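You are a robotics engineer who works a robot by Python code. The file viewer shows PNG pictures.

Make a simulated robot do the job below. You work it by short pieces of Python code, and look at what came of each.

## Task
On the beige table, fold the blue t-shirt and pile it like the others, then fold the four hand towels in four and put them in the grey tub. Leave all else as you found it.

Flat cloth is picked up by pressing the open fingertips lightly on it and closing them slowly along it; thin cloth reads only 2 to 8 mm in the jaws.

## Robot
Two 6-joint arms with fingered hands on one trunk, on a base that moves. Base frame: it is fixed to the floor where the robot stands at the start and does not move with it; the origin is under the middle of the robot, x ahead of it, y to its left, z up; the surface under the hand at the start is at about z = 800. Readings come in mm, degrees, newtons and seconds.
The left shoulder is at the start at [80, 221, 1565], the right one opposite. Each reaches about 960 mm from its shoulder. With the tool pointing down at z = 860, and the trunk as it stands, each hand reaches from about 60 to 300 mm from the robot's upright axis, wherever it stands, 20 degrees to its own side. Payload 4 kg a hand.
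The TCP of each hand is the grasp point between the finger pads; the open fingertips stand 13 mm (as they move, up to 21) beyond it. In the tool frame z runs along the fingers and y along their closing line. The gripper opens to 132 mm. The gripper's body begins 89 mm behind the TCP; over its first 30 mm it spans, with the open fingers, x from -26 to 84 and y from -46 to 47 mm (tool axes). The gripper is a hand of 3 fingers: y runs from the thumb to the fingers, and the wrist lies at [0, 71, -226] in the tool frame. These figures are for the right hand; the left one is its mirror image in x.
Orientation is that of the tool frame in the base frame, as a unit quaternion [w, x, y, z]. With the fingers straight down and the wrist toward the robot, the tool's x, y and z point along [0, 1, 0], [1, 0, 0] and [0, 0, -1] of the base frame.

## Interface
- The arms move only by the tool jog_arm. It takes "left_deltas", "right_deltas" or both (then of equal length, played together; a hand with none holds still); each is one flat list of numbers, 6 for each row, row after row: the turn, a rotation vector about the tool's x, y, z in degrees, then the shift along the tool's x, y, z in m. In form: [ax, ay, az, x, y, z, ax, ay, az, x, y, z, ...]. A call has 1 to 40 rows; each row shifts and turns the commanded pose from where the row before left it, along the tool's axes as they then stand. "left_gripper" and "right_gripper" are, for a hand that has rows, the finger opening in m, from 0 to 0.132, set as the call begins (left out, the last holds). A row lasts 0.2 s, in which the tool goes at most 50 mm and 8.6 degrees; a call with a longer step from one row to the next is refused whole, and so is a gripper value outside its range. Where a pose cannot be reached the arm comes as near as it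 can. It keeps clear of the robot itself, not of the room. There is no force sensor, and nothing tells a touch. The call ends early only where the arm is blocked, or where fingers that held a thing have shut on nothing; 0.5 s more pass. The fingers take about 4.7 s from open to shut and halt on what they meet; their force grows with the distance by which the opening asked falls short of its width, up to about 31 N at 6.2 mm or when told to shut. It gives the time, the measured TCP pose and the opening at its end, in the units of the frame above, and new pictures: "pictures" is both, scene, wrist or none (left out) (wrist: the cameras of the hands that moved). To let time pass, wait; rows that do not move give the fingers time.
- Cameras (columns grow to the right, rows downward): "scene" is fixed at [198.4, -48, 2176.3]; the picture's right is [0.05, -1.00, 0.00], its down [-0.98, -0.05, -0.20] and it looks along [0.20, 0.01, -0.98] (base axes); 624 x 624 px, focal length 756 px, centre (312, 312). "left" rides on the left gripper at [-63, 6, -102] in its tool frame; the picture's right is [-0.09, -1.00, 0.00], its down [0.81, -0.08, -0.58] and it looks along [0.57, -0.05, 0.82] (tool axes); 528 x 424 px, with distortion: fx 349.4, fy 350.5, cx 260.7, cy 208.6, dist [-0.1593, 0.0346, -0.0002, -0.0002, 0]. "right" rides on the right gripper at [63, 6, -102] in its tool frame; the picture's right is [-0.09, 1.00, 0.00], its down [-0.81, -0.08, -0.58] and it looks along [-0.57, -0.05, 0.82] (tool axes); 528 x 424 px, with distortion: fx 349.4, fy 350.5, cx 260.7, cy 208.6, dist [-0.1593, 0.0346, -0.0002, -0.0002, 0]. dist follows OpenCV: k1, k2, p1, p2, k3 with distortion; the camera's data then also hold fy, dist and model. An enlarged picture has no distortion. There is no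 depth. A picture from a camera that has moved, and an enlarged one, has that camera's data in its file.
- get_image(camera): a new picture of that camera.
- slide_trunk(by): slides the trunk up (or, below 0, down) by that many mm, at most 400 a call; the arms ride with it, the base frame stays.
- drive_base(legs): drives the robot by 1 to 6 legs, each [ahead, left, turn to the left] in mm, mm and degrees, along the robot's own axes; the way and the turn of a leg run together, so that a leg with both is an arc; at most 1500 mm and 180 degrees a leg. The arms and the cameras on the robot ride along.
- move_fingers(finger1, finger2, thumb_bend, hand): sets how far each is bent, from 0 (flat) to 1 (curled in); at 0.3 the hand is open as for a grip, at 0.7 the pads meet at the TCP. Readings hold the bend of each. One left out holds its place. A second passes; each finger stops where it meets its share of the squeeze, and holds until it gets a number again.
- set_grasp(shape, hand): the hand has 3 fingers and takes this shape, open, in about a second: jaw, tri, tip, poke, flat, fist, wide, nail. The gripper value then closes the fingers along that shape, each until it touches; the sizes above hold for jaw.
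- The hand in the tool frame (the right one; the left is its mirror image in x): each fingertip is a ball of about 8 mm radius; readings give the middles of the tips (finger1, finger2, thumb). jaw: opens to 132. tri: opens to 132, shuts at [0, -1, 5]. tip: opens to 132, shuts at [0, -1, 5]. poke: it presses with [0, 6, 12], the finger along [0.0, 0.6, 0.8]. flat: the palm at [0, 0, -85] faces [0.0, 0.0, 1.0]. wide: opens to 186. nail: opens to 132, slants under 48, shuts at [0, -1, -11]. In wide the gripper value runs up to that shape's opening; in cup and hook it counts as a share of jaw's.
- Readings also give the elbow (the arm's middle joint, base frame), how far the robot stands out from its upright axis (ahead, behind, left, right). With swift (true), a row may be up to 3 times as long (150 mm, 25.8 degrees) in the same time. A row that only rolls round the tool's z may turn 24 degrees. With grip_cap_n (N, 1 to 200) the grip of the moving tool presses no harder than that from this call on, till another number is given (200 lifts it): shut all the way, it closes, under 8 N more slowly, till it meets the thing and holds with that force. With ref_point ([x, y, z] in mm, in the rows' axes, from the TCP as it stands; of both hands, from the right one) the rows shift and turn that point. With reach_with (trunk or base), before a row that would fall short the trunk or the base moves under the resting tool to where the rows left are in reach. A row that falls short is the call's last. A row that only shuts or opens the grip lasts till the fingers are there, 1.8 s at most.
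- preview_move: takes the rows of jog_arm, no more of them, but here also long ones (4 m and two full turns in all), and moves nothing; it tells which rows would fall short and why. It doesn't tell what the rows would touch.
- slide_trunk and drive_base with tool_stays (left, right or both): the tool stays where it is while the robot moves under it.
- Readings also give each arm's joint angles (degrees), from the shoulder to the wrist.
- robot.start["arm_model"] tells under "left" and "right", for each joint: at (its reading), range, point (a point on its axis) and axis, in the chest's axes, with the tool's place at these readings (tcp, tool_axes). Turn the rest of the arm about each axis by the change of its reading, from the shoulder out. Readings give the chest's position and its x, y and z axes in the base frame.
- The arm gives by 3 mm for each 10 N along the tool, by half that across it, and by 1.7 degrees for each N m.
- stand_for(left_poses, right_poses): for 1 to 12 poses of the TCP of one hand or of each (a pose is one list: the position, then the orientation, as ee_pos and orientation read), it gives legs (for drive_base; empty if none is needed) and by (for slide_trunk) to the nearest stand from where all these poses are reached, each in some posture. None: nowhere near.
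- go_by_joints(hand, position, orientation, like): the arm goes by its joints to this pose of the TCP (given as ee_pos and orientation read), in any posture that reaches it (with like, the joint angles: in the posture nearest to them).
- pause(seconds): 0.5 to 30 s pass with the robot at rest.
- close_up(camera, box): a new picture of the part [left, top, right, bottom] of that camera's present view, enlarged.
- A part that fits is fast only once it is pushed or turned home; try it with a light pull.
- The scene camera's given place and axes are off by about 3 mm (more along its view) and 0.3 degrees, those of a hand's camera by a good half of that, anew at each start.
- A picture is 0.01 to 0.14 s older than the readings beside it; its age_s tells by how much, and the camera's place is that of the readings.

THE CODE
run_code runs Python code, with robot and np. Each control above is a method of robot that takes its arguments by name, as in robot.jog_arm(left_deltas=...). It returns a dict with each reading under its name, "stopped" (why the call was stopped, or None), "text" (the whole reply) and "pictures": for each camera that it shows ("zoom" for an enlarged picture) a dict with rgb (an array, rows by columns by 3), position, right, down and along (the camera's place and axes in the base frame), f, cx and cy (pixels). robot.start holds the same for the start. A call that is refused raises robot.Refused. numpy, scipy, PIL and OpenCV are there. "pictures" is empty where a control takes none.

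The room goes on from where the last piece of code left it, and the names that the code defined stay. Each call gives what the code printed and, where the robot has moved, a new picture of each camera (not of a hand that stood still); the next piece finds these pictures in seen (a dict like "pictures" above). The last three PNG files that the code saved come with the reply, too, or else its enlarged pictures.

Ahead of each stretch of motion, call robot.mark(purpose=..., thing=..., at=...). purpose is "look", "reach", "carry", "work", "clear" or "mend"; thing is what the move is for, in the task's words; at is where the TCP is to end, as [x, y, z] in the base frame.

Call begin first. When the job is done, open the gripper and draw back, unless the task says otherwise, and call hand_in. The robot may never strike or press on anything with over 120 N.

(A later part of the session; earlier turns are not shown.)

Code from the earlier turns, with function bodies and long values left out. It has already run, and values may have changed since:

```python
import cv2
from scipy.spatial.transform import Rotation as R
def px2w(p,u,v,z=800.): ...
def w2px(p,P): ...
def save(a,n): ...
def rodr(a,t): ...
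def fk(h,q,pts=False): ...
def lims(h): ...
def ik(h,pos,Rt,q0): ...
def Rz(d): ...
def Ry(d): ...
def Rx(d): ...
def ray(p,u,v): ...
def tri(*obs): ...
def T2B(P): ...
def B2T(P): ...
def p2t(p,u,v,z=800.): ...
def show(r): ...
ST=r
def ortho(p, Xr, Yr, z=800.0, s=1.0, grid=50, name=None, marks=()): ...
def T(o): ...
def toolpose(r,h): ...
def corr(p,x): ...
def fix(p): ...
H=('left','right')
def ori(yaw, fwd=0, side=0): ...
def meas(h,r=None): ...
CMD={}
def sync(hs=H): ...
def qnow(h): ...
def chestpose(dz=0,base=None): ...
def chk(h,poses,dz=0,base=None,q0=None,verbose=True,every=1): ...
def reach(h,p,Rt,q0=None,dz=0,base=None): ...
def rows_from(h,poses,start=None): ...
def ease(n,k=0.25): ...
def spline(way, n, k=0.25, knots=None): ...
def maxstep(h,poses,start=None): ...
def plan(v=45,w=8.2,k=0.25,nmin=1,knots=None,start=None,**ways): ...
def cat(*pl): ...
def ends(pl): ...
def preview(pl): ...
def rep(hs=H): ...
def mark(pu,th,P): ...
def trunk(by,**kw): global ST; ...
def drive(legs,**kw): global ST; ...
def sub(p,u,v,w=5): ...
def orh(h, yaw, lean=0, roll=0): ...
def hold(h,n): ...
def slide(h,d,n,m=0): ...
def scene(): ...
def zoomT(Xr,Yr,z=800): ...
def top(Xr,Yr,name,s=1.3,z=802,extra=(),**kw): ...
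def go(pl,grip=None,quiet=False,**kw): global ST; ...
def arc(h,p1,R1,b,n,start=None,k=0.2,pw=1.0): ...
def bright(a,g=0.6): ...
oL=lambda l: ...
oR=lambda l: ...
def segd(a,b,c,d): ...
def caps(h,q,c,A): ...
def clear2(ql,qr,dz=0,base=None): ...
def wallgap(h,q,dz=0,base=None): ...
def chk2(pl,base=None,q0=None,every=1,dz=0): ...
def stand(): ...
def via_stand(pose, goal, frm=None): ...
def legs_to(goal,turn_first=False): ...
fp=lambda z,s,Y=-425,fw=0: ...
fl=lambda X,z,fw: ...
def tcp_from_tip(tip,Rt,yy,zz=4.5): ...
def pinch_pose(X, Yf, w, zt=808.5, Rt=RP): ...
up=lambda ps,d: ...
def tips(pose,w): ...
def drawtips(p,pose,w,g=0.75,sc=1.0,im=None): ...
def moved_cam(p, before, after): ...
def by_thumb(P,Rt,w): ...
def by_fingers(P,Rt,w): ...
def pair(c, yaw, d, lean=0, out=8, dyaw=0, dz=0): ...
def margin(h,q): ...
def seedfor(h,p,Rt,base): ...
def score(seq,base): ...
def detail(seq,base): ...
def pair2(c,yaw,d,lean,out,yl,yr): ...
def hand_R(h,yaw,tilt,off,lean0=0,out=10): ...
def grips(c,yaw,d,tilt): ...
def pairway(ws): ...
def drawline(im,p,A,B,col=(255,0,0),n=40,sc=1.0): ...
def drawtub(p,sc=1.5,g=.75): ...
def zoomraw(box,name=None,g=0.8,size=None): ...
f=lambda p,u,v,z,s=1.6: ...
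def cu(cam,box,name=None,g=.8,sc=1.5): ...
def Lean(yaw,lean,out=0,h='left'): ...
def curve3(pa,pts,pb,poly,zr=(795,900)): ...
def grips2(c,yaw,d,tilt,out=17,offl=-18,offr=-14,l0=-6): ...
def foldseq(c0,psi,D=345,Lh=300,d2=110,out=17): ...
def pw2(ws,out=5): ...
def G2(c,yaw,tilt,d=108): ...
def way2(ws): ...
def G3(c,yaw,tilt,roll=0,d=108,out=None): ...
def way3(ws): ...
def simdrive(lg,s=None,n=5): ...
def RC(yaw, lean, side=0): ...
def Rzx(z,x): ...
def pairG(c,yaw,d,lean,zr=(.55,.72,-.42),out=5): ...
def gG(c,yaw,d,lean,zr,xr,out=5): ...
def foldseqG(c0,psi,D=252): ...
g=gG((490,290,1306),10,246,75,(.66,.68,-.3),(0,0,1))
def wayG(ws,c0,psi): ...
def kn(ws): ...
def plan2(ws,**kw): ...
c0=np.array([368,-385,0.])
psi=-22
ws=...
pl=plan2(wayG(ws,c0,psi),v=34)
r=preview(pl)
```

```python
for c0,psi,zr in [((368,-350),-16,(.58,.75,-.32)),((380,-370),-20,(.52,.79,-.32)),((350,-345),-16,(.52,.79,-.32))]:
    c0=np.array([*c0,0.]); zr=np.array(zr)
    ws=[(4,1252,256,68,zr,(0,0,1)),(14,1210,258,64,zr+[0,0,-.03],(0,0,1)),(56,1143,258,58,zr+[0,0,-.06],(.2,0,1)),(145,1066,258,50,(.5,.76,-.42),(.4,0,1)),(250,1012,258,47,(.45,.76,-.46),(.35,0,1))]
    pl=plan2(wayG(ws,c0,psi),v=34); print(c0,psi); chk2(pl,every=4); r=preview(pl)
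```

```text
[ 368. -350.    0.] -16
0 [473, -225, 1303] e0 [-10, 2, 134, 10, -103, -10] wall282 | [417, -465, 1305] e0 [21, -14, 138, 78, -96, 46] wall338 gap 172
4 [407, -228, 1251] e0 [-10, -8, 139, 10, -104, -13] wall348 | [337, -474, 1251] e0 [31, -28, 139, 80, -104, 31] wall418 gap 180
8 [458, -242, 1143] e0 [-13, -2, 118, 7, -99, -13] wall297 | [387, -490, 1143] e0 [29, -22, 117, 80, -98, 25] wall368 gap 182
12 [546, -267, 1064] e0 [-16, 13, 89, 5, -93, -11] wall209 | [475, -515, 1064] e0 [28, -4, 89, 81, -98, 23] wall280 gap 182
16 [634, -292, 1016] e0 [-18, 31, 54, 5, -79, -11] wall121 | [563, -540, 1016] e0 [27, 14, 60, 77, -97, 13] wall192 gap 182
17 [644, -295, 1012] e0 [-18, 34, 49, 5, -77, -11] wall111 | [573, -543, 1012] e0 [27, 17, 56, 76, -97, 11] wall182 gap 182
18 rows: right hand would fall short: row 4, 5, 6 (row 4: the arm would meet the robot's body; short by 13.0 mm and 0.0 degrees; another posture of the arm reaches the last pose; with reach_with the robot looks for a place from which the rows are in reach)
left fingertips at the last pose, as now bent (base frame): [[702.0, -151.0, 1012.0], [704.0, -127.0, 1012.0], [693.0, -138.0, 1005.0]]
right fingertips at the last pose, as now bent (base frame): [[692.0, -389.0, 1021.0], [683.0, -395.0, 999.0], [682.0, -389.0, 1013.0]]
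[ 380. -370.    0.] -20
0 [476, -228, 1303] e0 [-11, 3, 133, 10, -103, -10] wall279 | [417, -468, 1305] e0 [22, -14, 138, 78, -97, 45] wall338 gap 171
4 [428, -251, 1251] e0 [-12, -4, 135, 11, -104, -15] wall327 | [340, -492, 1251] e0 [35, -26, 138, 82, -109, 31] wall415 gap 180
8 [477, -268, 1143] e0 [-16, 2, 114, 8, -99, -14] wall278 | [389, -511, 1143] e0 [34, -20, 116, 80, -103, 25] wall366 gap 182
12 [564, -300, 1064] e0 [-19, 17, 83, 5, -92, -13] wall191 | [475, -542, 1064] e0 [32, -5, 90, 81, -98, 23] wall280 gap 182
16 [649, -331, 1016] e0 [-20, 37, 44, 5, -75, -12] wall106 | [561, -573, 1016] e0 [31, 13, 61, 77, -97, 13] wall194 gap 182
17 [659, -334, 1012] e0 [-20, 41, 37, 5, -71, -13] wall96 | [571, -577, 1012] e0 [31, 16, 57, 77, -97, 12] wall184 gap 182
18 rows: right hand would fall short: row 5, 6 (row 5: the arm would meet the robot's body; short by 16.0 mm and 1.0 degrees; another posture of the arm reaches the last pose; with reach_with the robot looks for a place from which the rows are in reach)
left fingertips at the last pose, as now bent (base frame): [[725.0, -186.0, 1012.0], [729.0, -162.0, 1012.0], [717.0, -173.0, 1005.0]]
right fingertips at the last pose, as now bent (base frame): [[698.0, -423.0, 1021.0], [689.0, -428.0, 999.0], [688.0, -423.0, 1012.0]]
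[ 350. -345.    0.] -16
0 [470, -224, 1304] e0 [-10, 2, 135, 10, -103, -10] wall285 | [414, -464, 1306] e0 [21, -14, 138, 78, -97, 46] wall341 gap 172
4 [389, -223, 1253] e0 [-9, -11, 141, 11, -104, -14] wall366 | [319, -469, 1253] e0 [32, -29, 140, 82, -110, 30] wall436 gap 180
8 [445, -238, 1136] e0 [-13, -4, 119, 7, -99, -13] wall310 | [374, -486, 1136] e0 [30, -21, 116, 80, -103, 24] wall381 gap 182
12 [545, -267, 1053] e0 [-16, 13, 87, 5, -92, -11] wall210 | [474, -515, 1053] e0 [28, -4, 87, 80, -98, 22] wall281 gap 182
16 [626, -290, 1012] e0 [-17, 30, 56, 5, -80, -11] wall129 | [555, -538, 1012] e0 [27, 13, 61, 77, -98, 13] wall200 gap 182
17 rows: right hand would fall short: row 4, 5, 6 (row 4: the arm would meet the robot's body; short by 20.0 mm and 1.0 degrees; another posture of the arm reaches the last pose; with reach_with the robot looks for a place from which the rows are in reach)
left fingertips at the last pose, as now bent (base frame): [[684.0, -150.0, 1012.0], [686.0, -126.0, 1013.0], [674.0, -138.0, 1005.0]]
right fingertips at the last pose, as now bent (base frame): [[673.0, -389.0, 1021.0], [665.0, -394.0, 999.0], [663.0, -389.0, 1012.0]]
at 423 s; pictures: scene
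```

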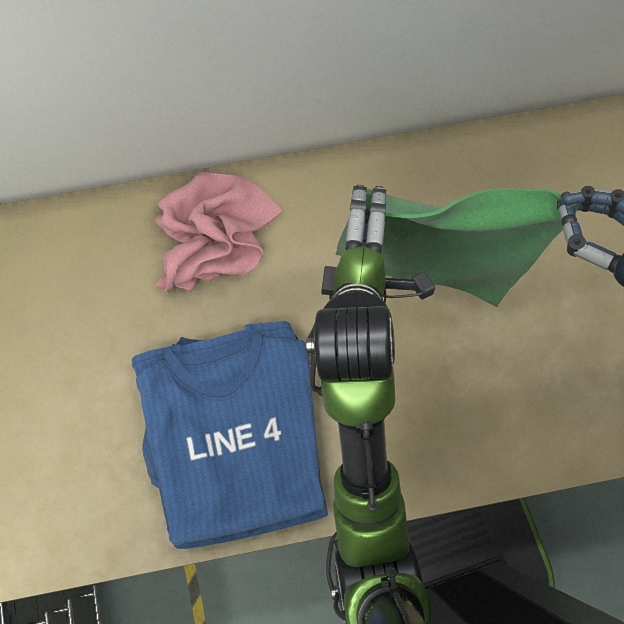

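```python
c0=np.array([402,-352,0.]); psi=-16; u=Rz(psi)@[1,0,0]; zr=np.array((.62,.72,-.32))
ws=[(4,1252,256,68,zr,(0,0,1)),(14,1210,258,64,zr+[0,0,-.03],(0,0,1)),(54,1143,258,58,zr+[-.03,0,-.06],(.2,0,1)),(140,1066,258,52,(.5,.76,-.42),(.4,0,1)),(238,1014,258,50,(.45,.76,-.46),(.35,0,1))]
pl=plan2(wayG(ws,c0,psi),v=34); chk2(pl,every=4); r=preview(pl)
if 'every row is in reach' in r['text']:
    mark('work','green hand towel',c0+[0,0,828])
    go(pl); print(ST['left_bend'],ST['right_bend'])
    zz=top((280,760),(-660,-120),'z.png',s=1.6)
```

```text
0 [476, -225, 1300] e0 [-10, 2, 133, 10, -102, -11] wall279 | [419, -466, 1301] e0 [21, -14, 138, 78, -96, 45] wall336 gap 173
4 [449, -232, 1216] e0 [-11, -3, 128, 9, -102, -13] wall306 | [378, -479, 1216] e0 [26, -24, 132, 76, -97, 29] wall377 gap 182
8 [516, -251, 1113] e0 [-14, 6, 103, 6, -95, -13] wall239 | [445, -499, 1113] e0 [27, -13, 105, 80, -95, 26] wall310 gap 182
12 [614, -279, 1039] e0 [-16, 24, 69, 5, -82, -12] wall141 | [543, -527, 1039] e0 [27, 8, 71, 79, -97, 18] wall212 gap 182
15 [666, -294, 1014] e0 [-17, 37, 43, 5, -71, -12] wall89 | [595, -542, 1014] e0 [26, 21, 50, 77, -96, 10] wall160 gap 182
16 rows: every row is in reach
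left fingertips at the last pose, as now bent (base frame): [[724.0, -144.0, 1014.0], [726.0, -120.0, 1015.0], [715.0, -131.0, 1007.0]]
right fingertips at the last pose, as now bent (base frame): [[713.0, -383.0, 1023.0], [705.0, -388.0, 1001.0], [703.0, -383.0, 1014.0]]
t=427.4 left at [ 666.8 -296.  1015.3] d [ 0.5 -2.4  1.3] ang 0.4 w 0.0 q [-17  36  46   5 -72 -12] tipz [1006.2, 1005.9, 1000.9] cz 1584.1
t=427.4 right at [ 595.5 -543.8 1014.2] d [ 0.2 -2.2  0.2] ang 0.2 w 0.0 q [ 26  20  52  76 -96  10] tipz [1015.2, 993.1, 1006.3] cz 1584.1
[0.71, 0.72, 0.73] [0.74, 0.72, 0.72]
at 428 s; pictures: scene, right, left, z.png
```

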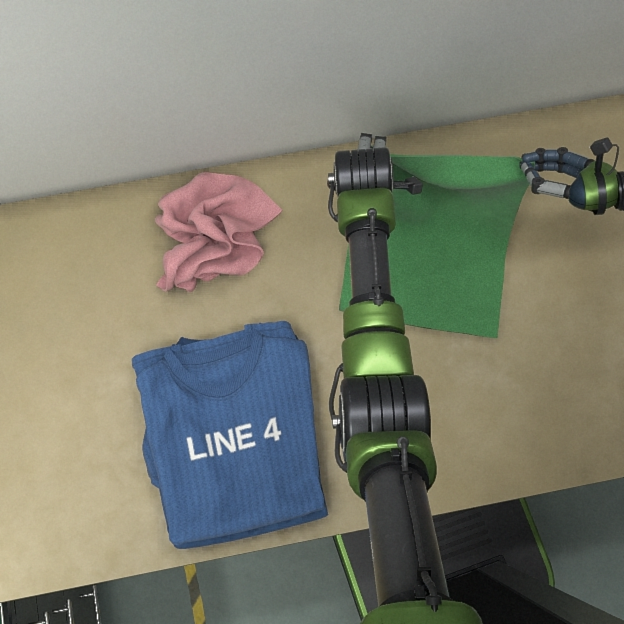

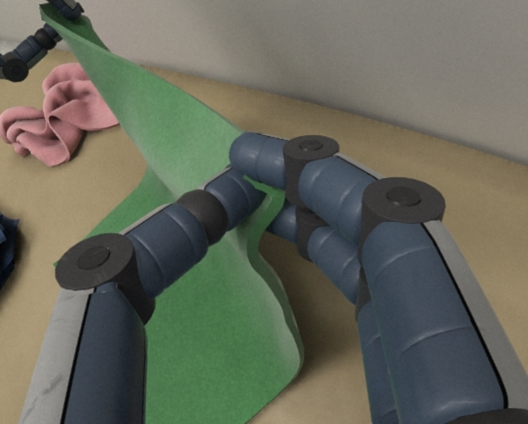

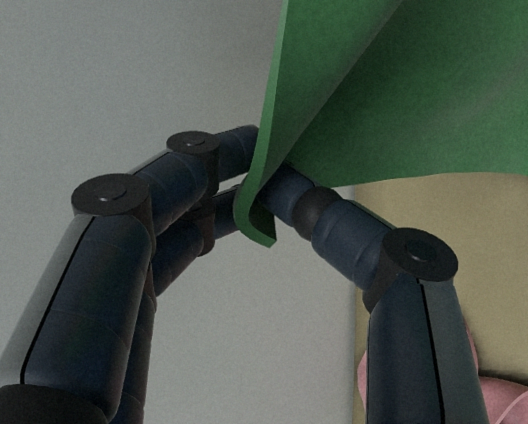

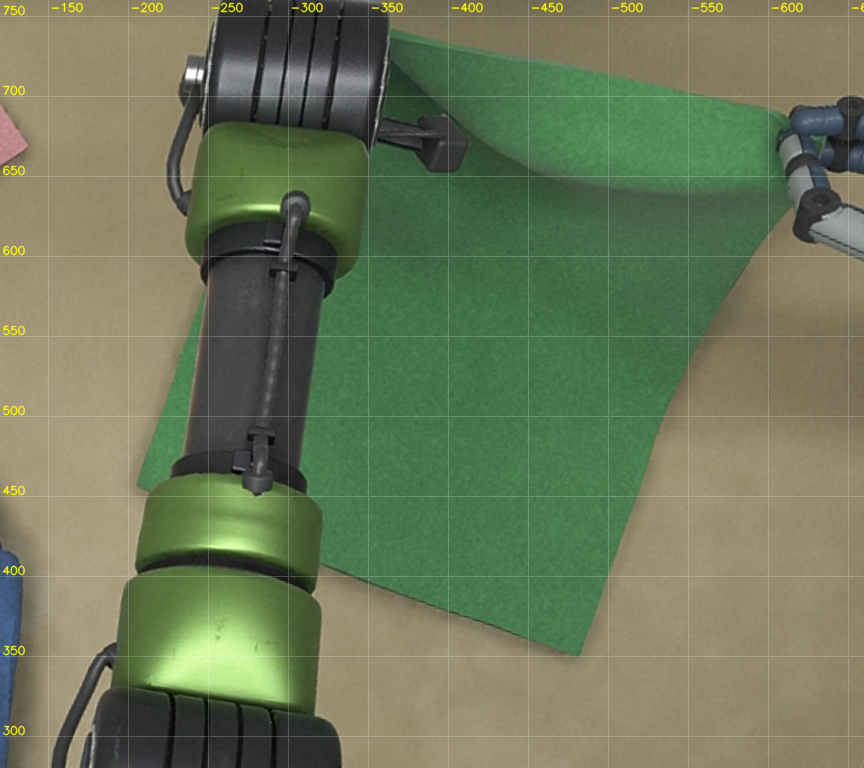

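```python
c1=np.array([403,-343.5,0]); psi=-21; u=Rz(psi)@[1,0,0]
ws=[(185,1000,257,46,(.42,.74,-.52),(-.05,0,1)),(95,942,257,41,(.3,.7,-.65),(-.7,0,.7)),(38,872,257,38,(.2,.63,-.75),(-1,0,.35)),(17,828,257,35,(.15,.6,-.79),(-1,0,.15))]
pl=plan2(wayG(ws,c1,psi),v=28); chk2(pl,every=4); r=preview(pl)
if 'every row is in reach' in r['text']:
    r=go(pl,pictures='wrist'); print(ST['left_bend'],ST['right_bend'])
    zz=top((280,760),(-660,-120),'z.png',s=1.6)
```

```text
0 [659, -293, 1012] e0 [-17, 36, 45, 5, -73, -13] wall96 | [584, -540, 1012] e0 [26, 18, 55, 75, -96, 10] wall171 gap 181
4 [603, -286, 991] e0 [-16, 28, 57, 5, -81, -17] wall152 | [509, -524, 991] e0 [24, 4, 77, 56, -98, -1] wall246 gap 179
8 [563, -269, 964] e0 [-15, 22, 62, 4, -83, -18] wall192 | [469, -508, 964] e0 [18, -1, 85, 34, -96, -21] wall286 gap 180
12 [518, -250, 922] e0 [-14, 17, 63, 4, -81, -19] wall237 | [426, -490, 922] e0 [9, -6, 89, 13, -86, -37] wall329 gap 181
16 [471, -232, 843] e0 [-13, 16, 51, 3, -72, -21] wall284 | [379, -472, 843] e0 [-2, -8, 80, -3, -70, -46] wall376 gap 181
17 [465, -230, 828] e0 [-13, 17, 47, 2, -70, -21] wall290 | [373, -470, 828] e0 [-3, -8, 77, -4, -68, -47] wall382 gap 181
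18 rows: every row is in reach
left fingertips at the last pose, as now bent (base frame): [[512.0, -129.0, 826.0], [515.0, -105.0, 826.0], [503.0, -115.0, 822.0]]
right fingertips at the last pose, as now bent (base frame): [[463.0, -366.0, 824.0], [487.0, -370.0, 825.0], [473.0, -374.0, 822.0]]
t=432.8 left at [ 466.1 -231.1  828.7] d [ 1.2 -1.5  0.7] ang 0.2 w 0.0 q [-13  17  48   2 -70 -20] tipz [817.7, 817.6, 815.1] cz 1584.1
t=432.8 right at [ 373.7 -472.2  827.9] d [ 0.8 -2.6 -0.1] ang 0.2 w 0.0 q [ -2  -8  77  -4 -68 -48] tipz [815.8, 817.7, 813.9] cz 1584.1
[0.71, 0.72, 0.73] [0.74, 0.72, 0.72]
at 433 s; pictures: scene, right, left, z.png
```

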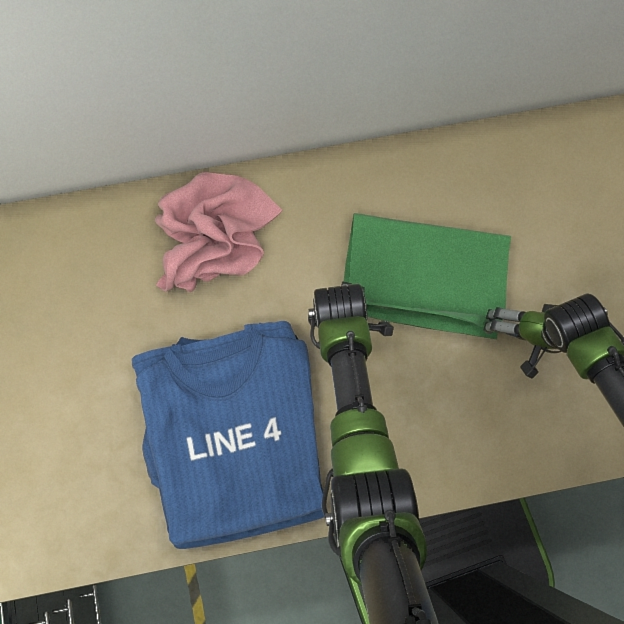

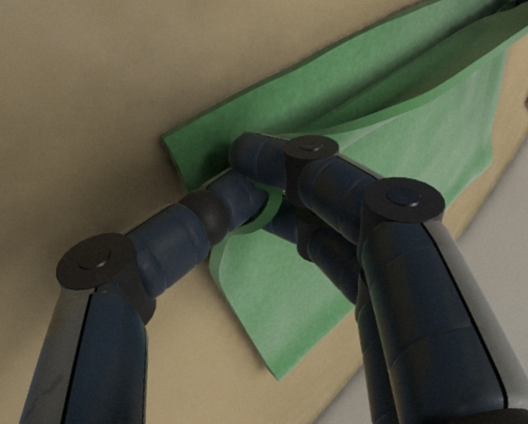

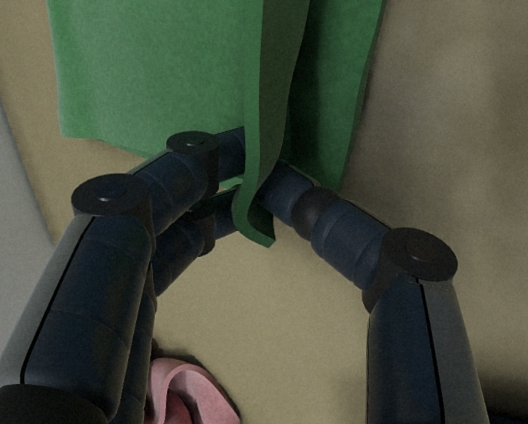

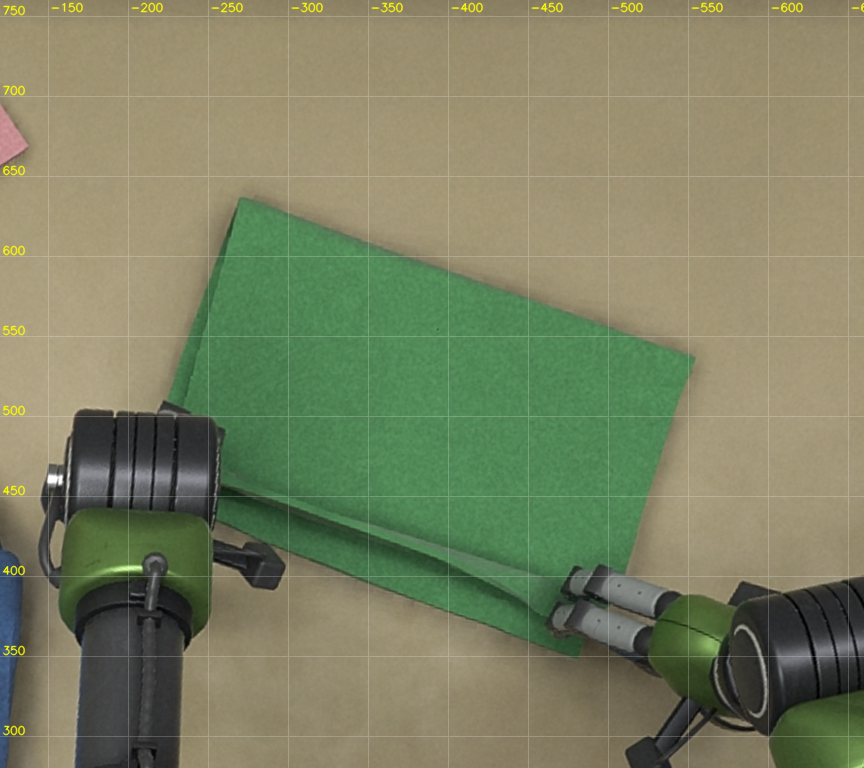

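```python
v=Rz(psi)@[0,1,0]; pL,RL_=CMD['left']; pR,RR_=CMD['right']
ws={'left':[(pL-5*u+[0,0,14],Lean(psi,31,5,'left')),(pL-8*u+[0,0,55],Lean(psi,27,5,'left'))],'right':[(pR-4*u-22*v+[0,0,10],RR_),(pR-4*u-30*v+[0,0,55],RR_)]}
pl=cat({'left':slide('left',-3*u,4),'right':slide('right',-3*u,4)},plan(v=16,knots=[0,1,2.5],start={'left':(pL-3*u,RL_),'right':(pR-3*u,RR_)},**ws)); r=preview(pl)
if 'every row is in reach' in r['text']:
    mark('clear','green hand towel',c1+[0,0,883])
    r=go(pl,grip={'left':26,'right':24},pictures='wrist')
    zz=top((280,760),(-660,-120),'z.png',s=1.6)
```

```text
11 rows: every row is in reach
left fingertips at the last pose, as now bent (base frame): [[504.0, -128.0, 880.0], [507.0, -104.0, 880.0], [494.0, -114.0, 878.0]]
right fingertips at the last pose, as now bent (base frame): [[455.0, -396.0, 878.0], [479.0, -400.0, 881.0], [465.0, -403.0, 877.0]]
t=436.3 left at [ 458.3 -228.1  883.5] d [ 0.9 -1.4  0.5] ang 0.4 w 25.0 q [-14  15  62   0 -90 -18] tipz [881.5, 880.0, 861.0] cz 1584.1
t=436.3 right at [ 358.9 -498.4  882.9] d [ 0.6 -2.2 -0.1] ang 0.4 w 27.3 q [  3 -14  93  -4 -76 -54] tipz [885.6, 887.0, 859.1] cz 1584.1
at 437 s; pictures: scene, right, left, z.png
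```

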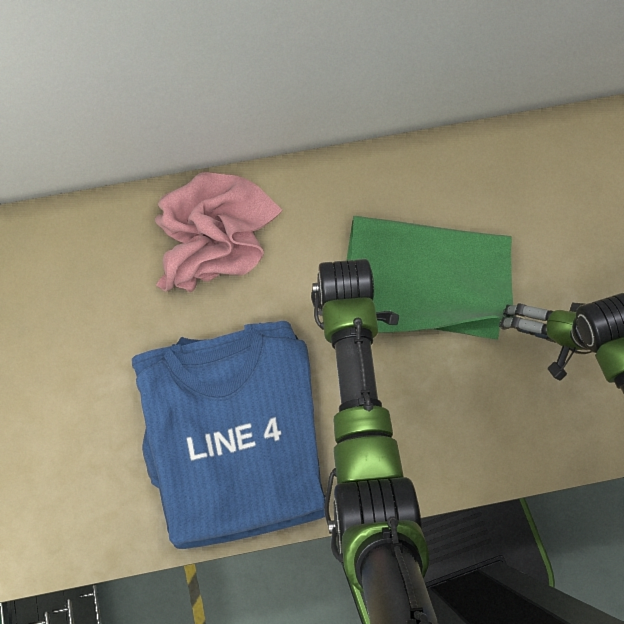

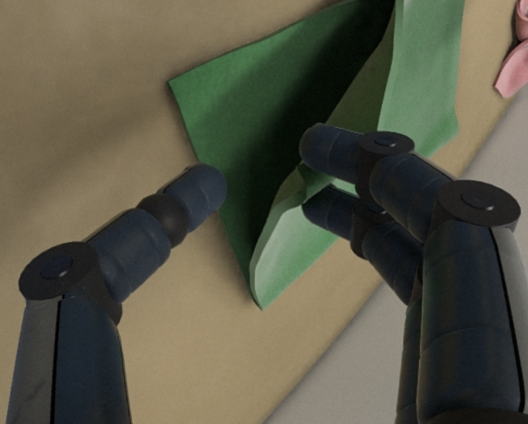

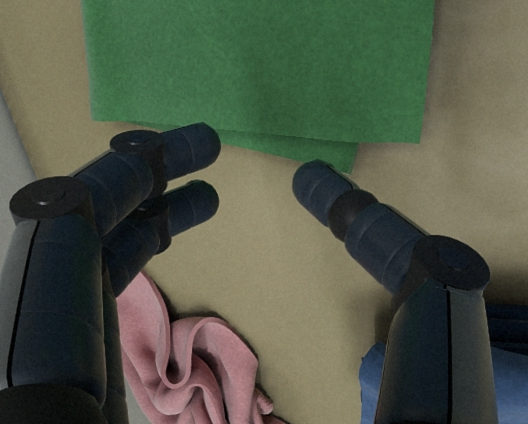

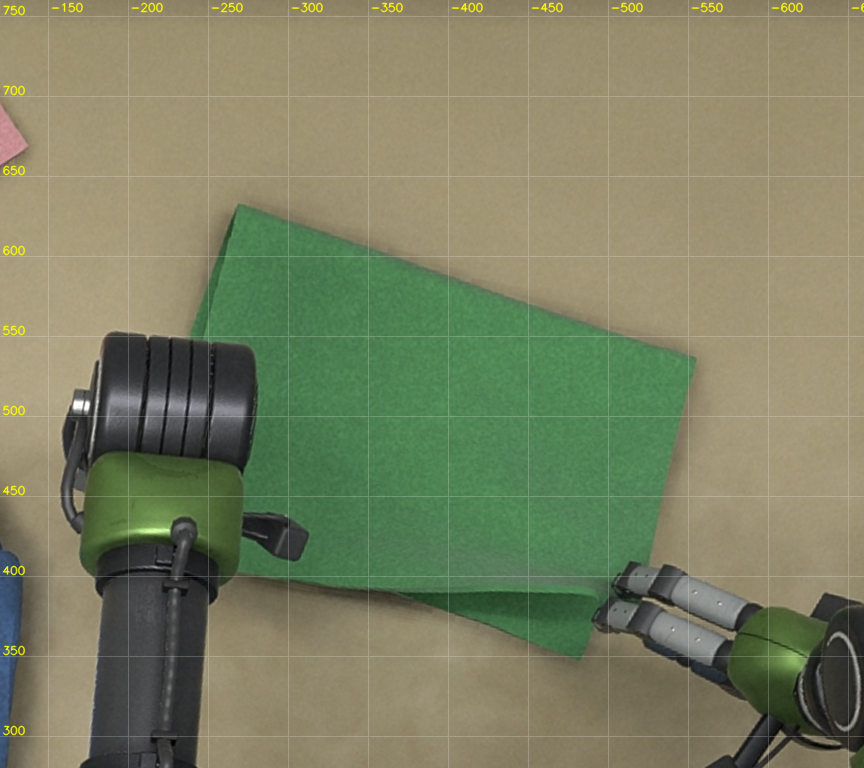

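```python
L=r['pictures']['left']; Rr=r['pictures']['right']
a=p2t(L,420,143,805); b=p2t(L,357,146,804); f=p2t(L,93,120,812); print(a,b,f,np.linalg.norm(a-f),np.linalg.norm(np.array([452,-205,804])-f))
zb=cu('right',[220,90,400,250],'b.png',sc=1.6)
z2=zoomT((330,440),(-560,-450),870); save(cv2.resize(bright(z2['rgb'],.8),None,fx=1.3,fy=1.3),'z.png')
print(ST['right_fingertips'],ST['right_bend'])
```

```text
[ 412.66237853 -216.78369965  805.        ] [ 444.29724844 -218.30356315  804.        ] [ 632.60727628 -266.08832869  812.        ] 225.51209389518215 190.826549902438
[[11.5, 24.3, 4.5], [-12.0, 24.4, 4.7], [-0.1, -21.2, 3.5]] [0.6, 0.6, 0.63]
at 437 s; pictures: b.png, z.png
```

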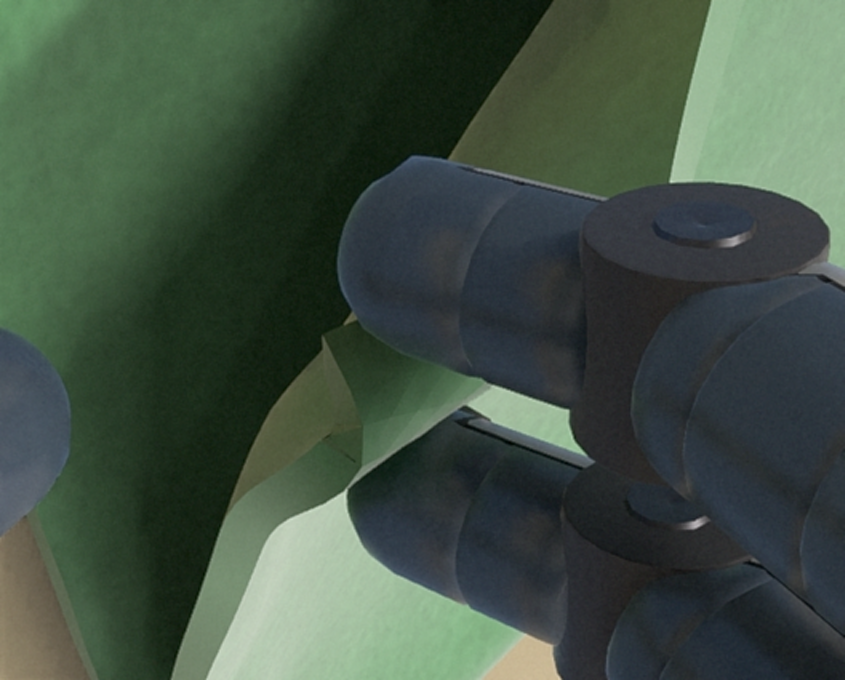

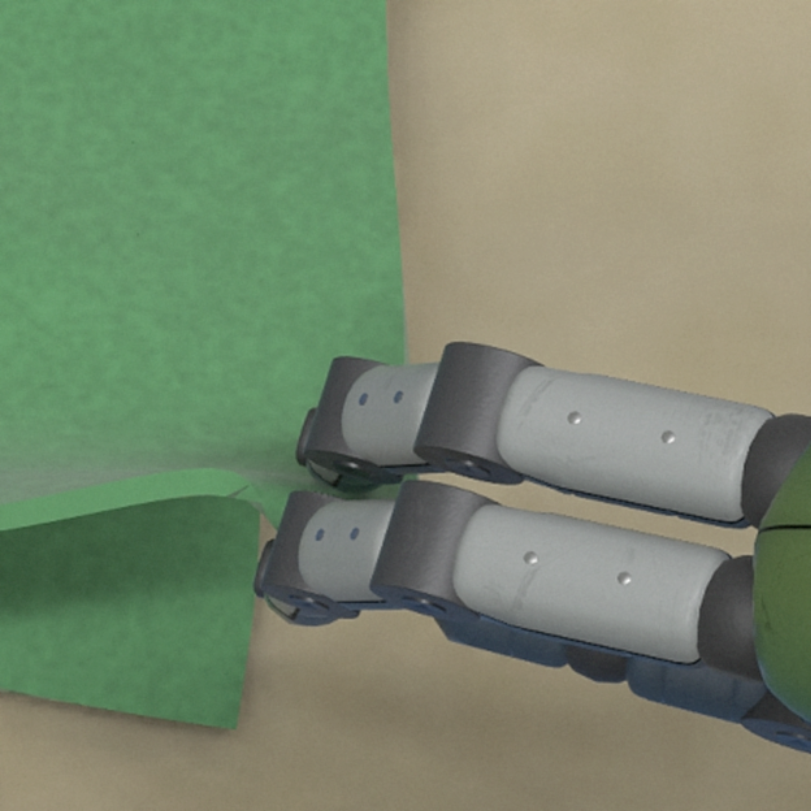

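```python
yw=-10; e=Rz(yw)@[0,-1,0]; sv=Rz(yw)@[1,0,0]
PL=by_thumb(np.r_[(a+21*e+1.5*sv)[:2],811],Lean(yw,3,2,'left'),29); print(PL[0],np.round(tips(PL,29)).tolist())
save(drawtips(L,PL,29,sc=1.5),'a.png')
pl=plan(v=22,left=[(PL[0]+[0,0,25],Lean(yw,8,2,'left')),PL]); pl['left']+=[PL]; chk2(pl,every=3); r=preview(pl)
if 'every row is in reach' in r['text']:
    mark('mend','green hand towel',PL[0])
    go(pl,grip={'left':29}); r=go({'left':hold('left',7)},grip={'left':0},pictures='wrist'); print(ST['left_bend'])
```

```text
[ 433.42244707 -241.62646719  816.22197976] [[458.0, -234.0, 812.0], [454.0, -258.0, 813.0], [410.0, -238.0, 811.0]]
0 [452, -230, 882] e0 [-15, 17, 59, 0, -92, -16] wall284 gap 205
3 [434, -241, 851] e0 [-18, 29, 34, 1, -92, -4] wall252 gap 172
4 [433, -242, 834] e12 [-18, 39, 12, 2, -84, -1] wall247 gap 166
5 [433, -242, 816] e31 [-18, 38, 12, 2, -84, -1] wall253 gap 164
6 [433, -242, 816] e31 [-18, 38, 12, 2, -84, -1] wall253 gap 164
7 rows: left hand would fall short: row 5, 6 (row 5: the arm is stretched; short by 8.0 mm and 2.0 degrees; the last pose is in reach with the trunk moved by -50.0 mm; with reach_with the robot looks for a place from which the rows are in reach)
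left fingertips at the last pose, as now bent (base frame): [[501.0, -145.0, 813.0], [500.0, -121.0, 813.0], [458.0, -136.0, 811.0]]
at 437 s; pictures: scene, a.png
```

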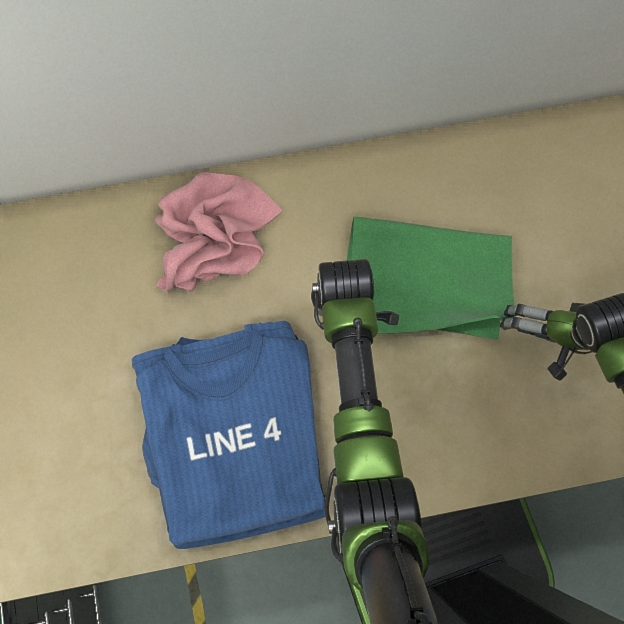

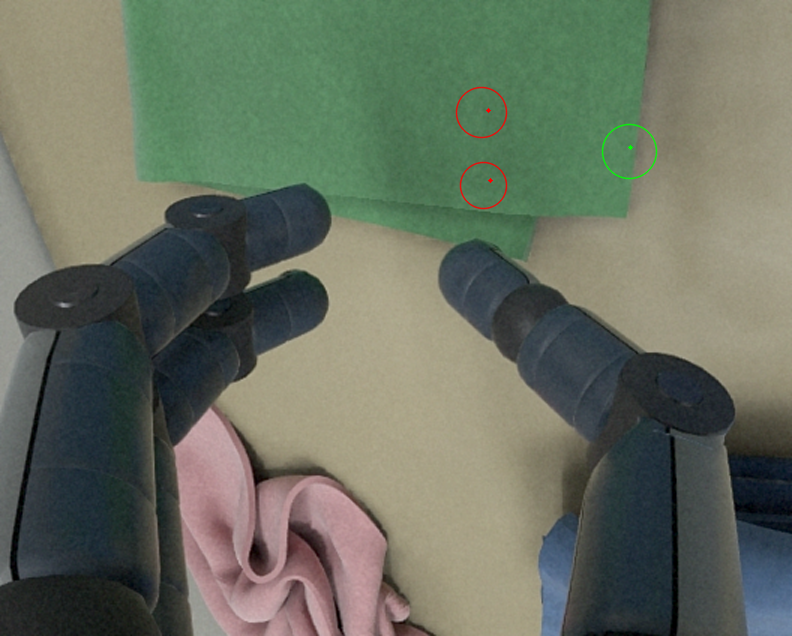

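```python
s=stand(); detail([{h:meas(h) for h in H},{'left':PL}],(*s[:3],1500))
mark('mend','green hand towel',PL[0])
trunk(-84,tool_stays='both')
pl=plan(v=22,left=[(PL[0]+[0,0,25],Lean(yw,9,2,'left')),PL]); pl['left']+=[PL]; chk2(pl,every=3); r=preview(pl)
if 'every row is in reach' in r['text']:
    go(pl,grip={'left':29}); r=go({'left':hold('left',7)},grip={'left':0},pictures='wrist'); print(ST['left_bend'])
```

```text
[458, -228, 884] e0 [-13, 12, 79, 0, -105, -18] elb[86, -165, 1143] | [359, -498, 883] e0 [2, -16, 108, -4, -90, -54] elb[-37, -598, 1129] |  gap 208
[433, -242, 816] e0 [-18, 30, 39, 2, -107, -1] elb[189, -192, 1197] |  
None
t=438.8 left at [ 458.7 -227.8  884.3] d [0. 0. 0.] ang 0.0 w 25.0 q [ -14   12   80    0 -105  -18] tipz [882.4, 880.8, 861.8] cz 1502.1
t=438.8 right at [ 358.7 -498.8  883.6] d [0. 0. 0.] ang 0.0 w 24.2 q [  3 -17 109  -4 -90 -55] tipz [883.4, 884.5, 859.8] cz 1502.1
0 [451, -232, 881] e0 [-15, 14, 77, 0, -108, -15] wall283 gap 201
3 [433, -242, 835] e0 [-18, 24, 53, 2, -111, -1] wall239 gap 165
5 [433, -242, 816] e0 [-18, 31, 38, 2, -106, -1] wall222 gap 162
6 rows: every row is in reach
left fingertips at the last pose, as now bent (base frame): [[499.0, -145.0, 812.0], [498.0, -121.0, 812.0], [456.0, -136.0, 810.0]]
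t=440.7 left at [ 434.5 -242.5  818.1] d [ 1.  -0.9  1.9] ang 0.2 w 28.5 q [ -18   30   40    2 -108   -1] tipz [806.6, 805.4, 804.8] cz 1502.1
t=443.6 left at [ 434.9 -243.   818.6] d [ 1.5 -1.3  2.4] ang 0.2 w 6.2 q [ -18   30   41    2 -108   -1] tipz [805.4, 806.5, 809.2] cz 1502.1
[0.68, 0.7, 0.75]
at 444 s; pictures: scene, left
```

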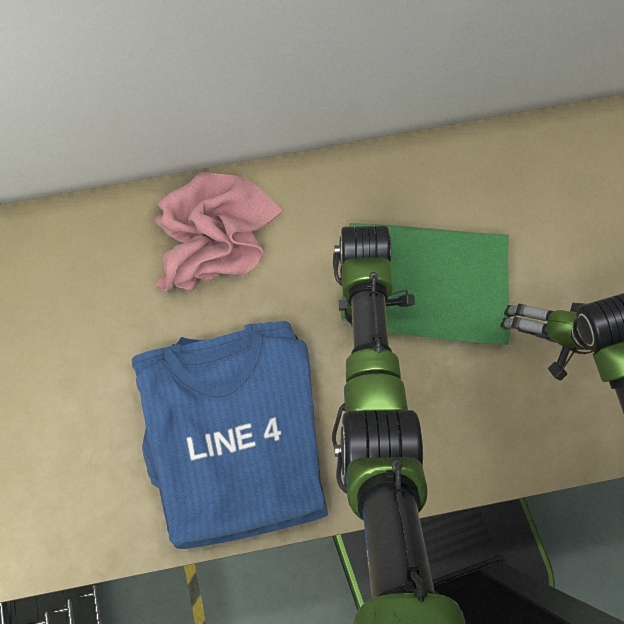

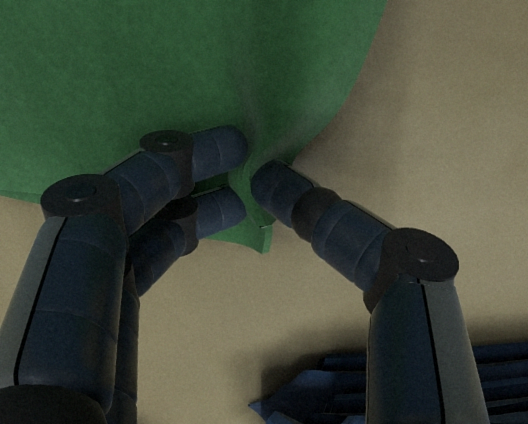

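```python
za=cu('left',[190,120,350,270],'a.png',sc=1.5)
Rr=robot.get_image(camera='right')['pictures']['right']; L=r['pictures']['left']
zb=cu('right',[110,20,330,200],'b.png',sc=1.5)
zz=top((280,700),(-620,-160),'z.png',s=1.8)
```

```text
at 444 s; pictures: a.png, b.png, z.png
```

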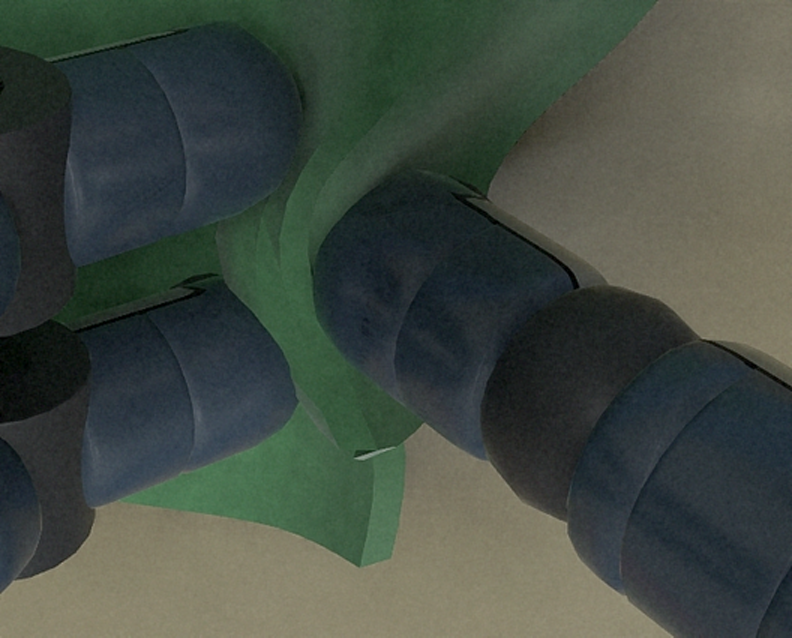

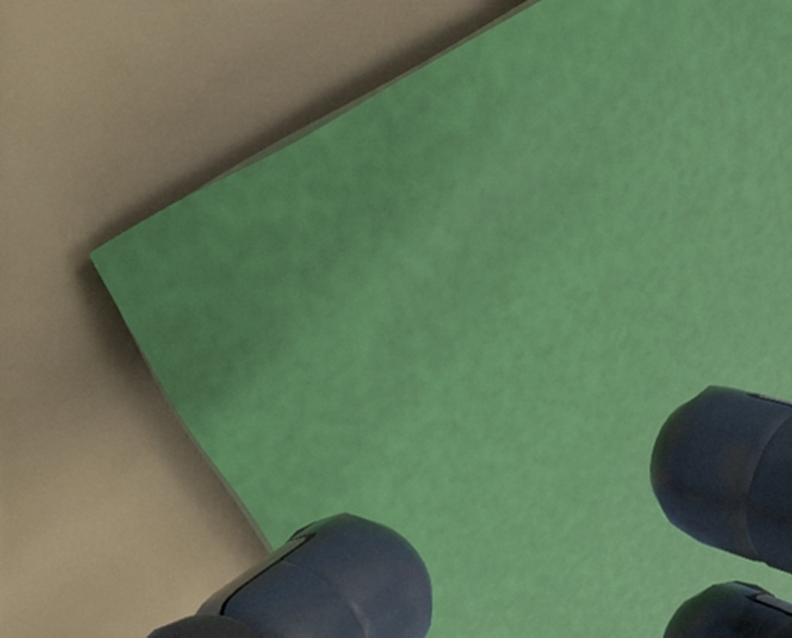

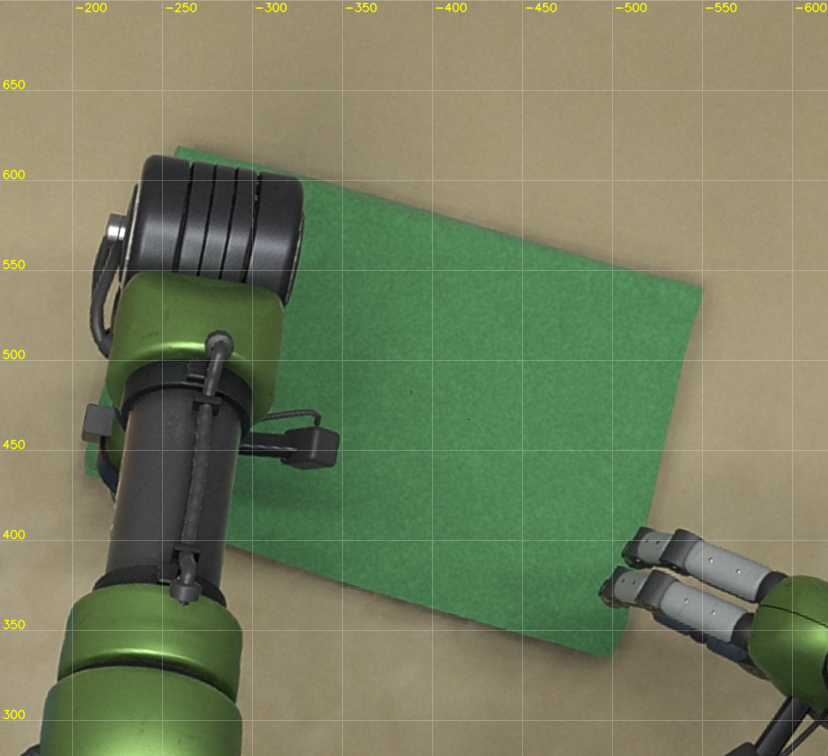

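```python
psi=-17; u=Rz(psi)@[1,0,0]; v=Rz(psi)@[0,1,0]; pL,RL_=CMD['left']
pl=plan(v=18,left=[(pL+14*u+2*v+[0,0,28],Lean(-14,16,4,'left')),(pL+30*u+3*v+[0,0,62],Lean(-17,30,5,'left'))]); r=preview(pl)
if 'every row is in reach' in r['text']:
    r=go(pl,pictures='wrist'); print(ST['left_bend'])
    zz=top((280,700),(-620,-160),'z.png',s=1.8)
```

```text
5 rows: every row is in reach
left fingertips at the last pose, as now bent (base frame): [[520.0, -146.0, 880.0], [520.0, -122.0, 878.0], [503.0, -132.0, 873.0]]
t=445.2 left at [ 462.6 -248.1  878.1] d [-0.4 -0.5 -0.1] ang 0.5 w 6.2 q [ -16   11   80    2 -102  -11] tipz [872.2, 870.6, 866.6] cz 1502.0
[0.68, 0.69, 0.77]
at 445 s; pictures: scene, left, z.png
```

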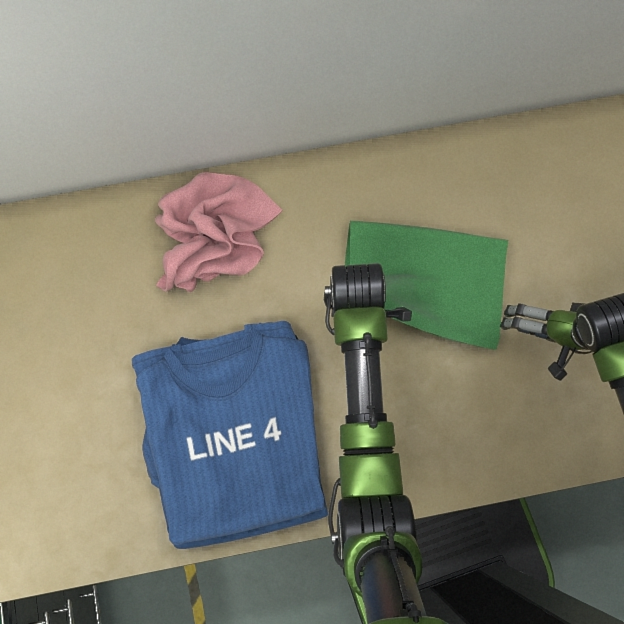

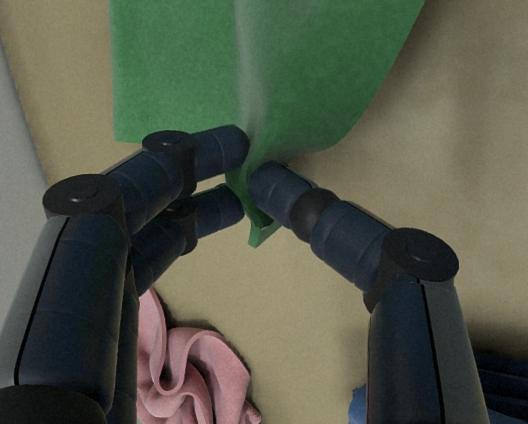

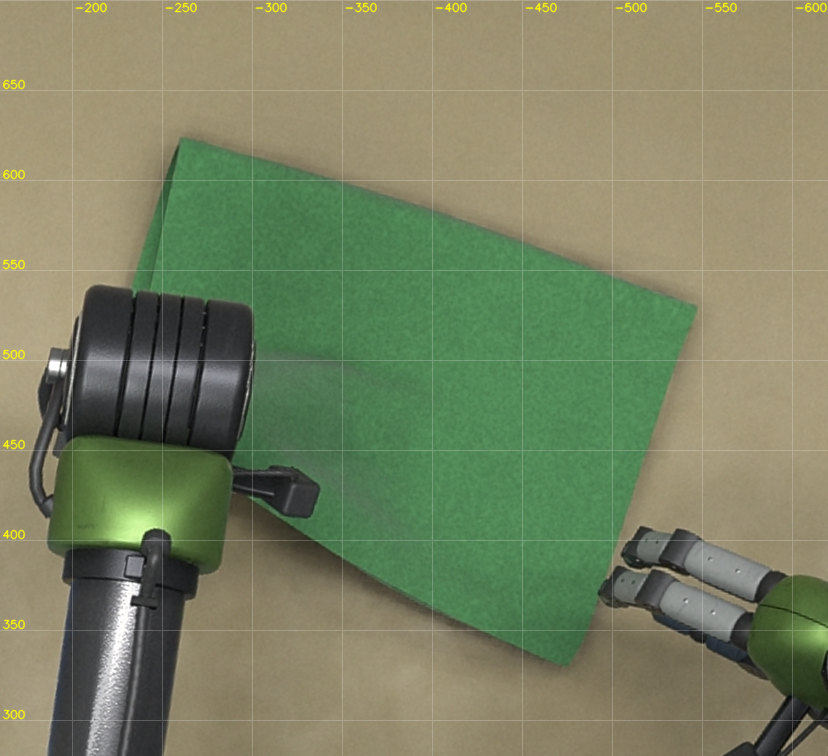

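```python
P1=(np.array([437,-233,822.]),Lean(-16,10,3,'left'))
pl=plan(v=20,left=[(np.array([445,-238,848.]),Lean(-16,20,4,'left')),P1]); r=preview(pl)
go(pl,quiet=True)
pl=cat({'left':hold('left',5)},plan(v=18,left=[(P1[0]+[-2,0,25],Lean(-16,12,3,'left')),(P1[0]+[-10,-5,62],Lean(-12,24,3,'left'))])); r=preview(pl)
if 'every row is in reach' in r['text']:
    r=go(pl,grip={'left':28},pictures='wrist'); L=r['pictures']['left']
    zz=top((280,700),(-620,-160),'z.png',s=1.8)
```

```text
4 rows: every row is in reach
left fingertips at the last pose, as now bent (base frame): [[490.0, -137.0, 819.0], [490.0, -113.0, 819.0], [473.0, -125.0, 820.0]]
10 rows: every row is in reach
left fingertips at the last pose, as now bent (base frame): [[483.0, -144.0, 884.0], [481.0, -120.0, 883.0], [465.0, -132.0, 880.0]]
t=449.9 left at [ 426.9 -238.4  883.5] d [-0.1 -0.4 -0.5] ang 0.2 w 27.3 q [ -17    9   85    2 -109   -4] tipz [881.1, 878.7, 862.7] cz 1502.0
at 450 s; pictures: scene, left, z.png
```

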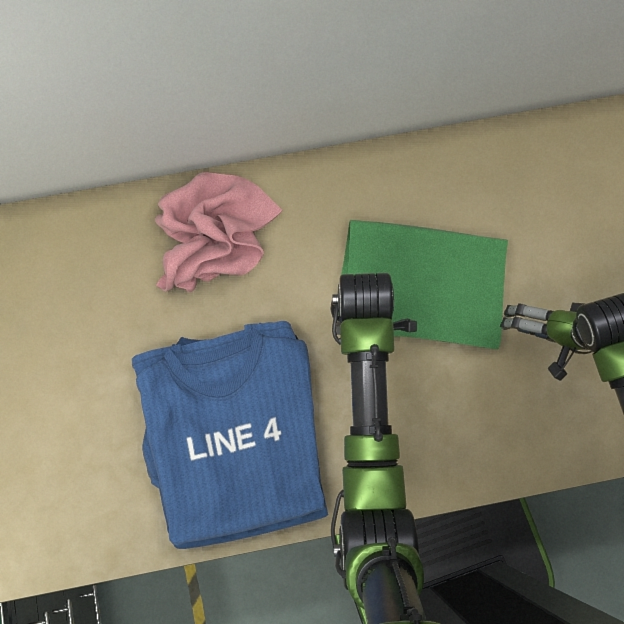

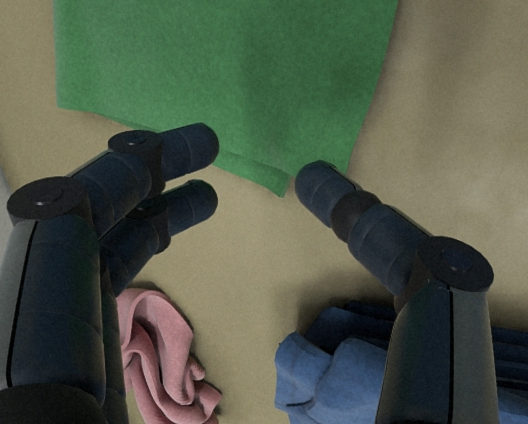

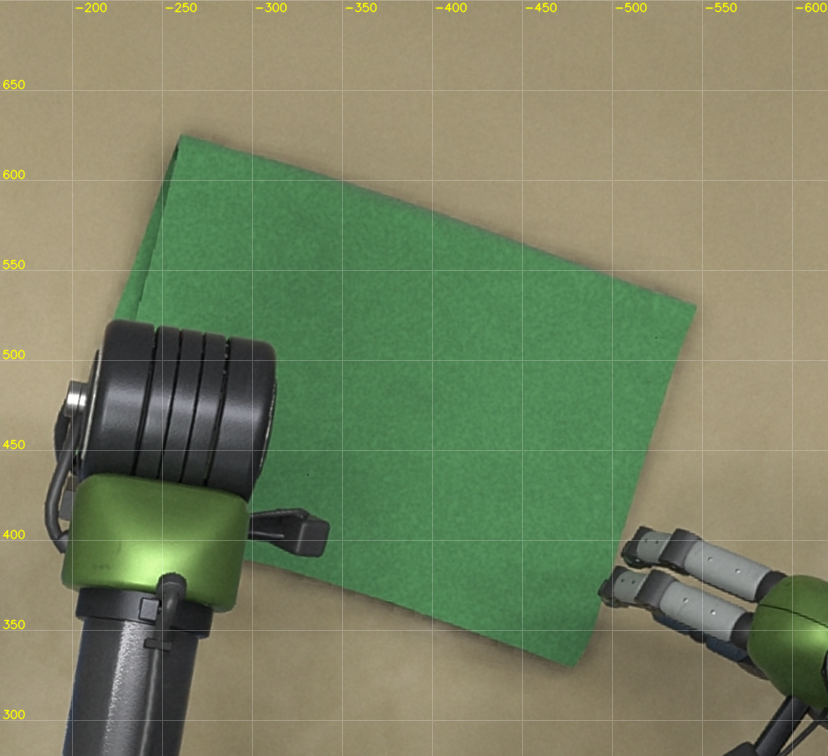

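```python
def G4(c,yaw,tilt,roll=0,d=153,out=10,of=10,l0=-3):
    M=Rz(yaw); c=np.asarray(c,float)
    return {h:(c+M@[0,(d/2 if h=='left' else -d/2),0],hand_R(h,yaw,tilt,of,l0,out+(-roll if h=='left' else roll))) for h in H}
def way4(ws,**k): 
    G=[G4(*w,**k) for w in ws]; return {h:[g[h] for g in G] for h in H}
cR=np.array([485,-373,0.]); yR=72
seq=[G4(cR+[0,0,850],yR,8),G4(cR+[0,0,818],yR,4),G4(cR+[0,0,880],yR-4,20,-3),G4(cR+[0,0,960],yR-14,40,-4),G4(cR+[0,0,1065],yR-24,62,-2)]
res=[]
for X in (-79,-40,0,30):
  for Y in (-382,-420,-460):
    for hd in (8,16,24):
      if X-47*np.cos(np.radians(hd))+128*np.sin(np.radians(hd))>42: continue
      for cz in (1450,1502):
        w,g,_=score(seq,(X,Y,hd,cz)); res.append((round(min(w,g-10)),round(w),round(g),X,Y,hd,cz))
res.sort(reverse=True); print(*res[:10],sep='\n'); print([x for x in res if x[3:6]==(-79,-382,8)])
tub=[((420,640,1070),80,62),((420,735,1020),90,58),((420,695,965),90,50),((420,635,910),90,36),((420,580,872),90,24)]
for bb in [(8,52,31),(-20,65,45),(-45,80,56)]:
  for cz in (1400,1450,1502): print(bb,cz,[tuple(round(x) for x in score([G4(*w)],(*bb,cz))[:2]) for w in tub])
```

```text
(9, 9, 20, 30, -382, 8, 1502)
(9, 9, 20, 0, -382, 16, 1502)
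(9, 9, 20, 0, -420, 16, 1502)
(9, 9, 20, -40, -382, 24, 1502)
(9, 9, 20, -40, -420, 24, 1502)
(8, 8, 20, 30, -420, 8, 1502)
(7, 7, 20, 0, -382, 24, 1502)
(7, 7, 20, 0, -460, 24, 1502)
(6, 6, 20, 30, -382, 16, 1502)
(6, 6, 20, 30, -420, 16, 1502)
[(-22, -22, 14, -79, -382, 8, 1450), (-46, -46, 13, -79, -382, 8, 1502)]
(8, 52, 31) 1400 [(7, 20), (-62, 26), (-60, 27), (-63, 32), (-66, 37)]
(8, 52, 31) 1450 [(16, 20), (-75, 33), (-75, 35), (-79, 42), (-83, 48)]
(8, 52, 31) 1502 [(25, 20), (-91, 36), (-94, 39), (-98, 44), (-103, 50)]
(-20, 65, 45) 1400 [(11, 20), (-14, 16), (-14, 16), (-19, 17), (-24, 18)]
(-20, 65, 45) 1450 [(19, 20), (-27, 14), (-29, 15), (-35, 19), (-41, 22)]
(-20, 65, 45) 1502 [(27, 20), (-44, 16), (-48, 19), (-55, 25), (-62, 32)]
(-45, 80, 56) 1400 [(10, 20), (25, 20), (25, 20), (20, 20), (15, 20)]
(-45, 80, 56) 1450 [(17, 20), (21, 20), (17, 20), (-1, 20), (-8, 18)]
(-45, 80, 56) 1502 [(25, 20), (-6, 18), (-12, 16), (-21, 16), (-30, 18)]
at 450 s; pictures: none, as the robot has not moved
```

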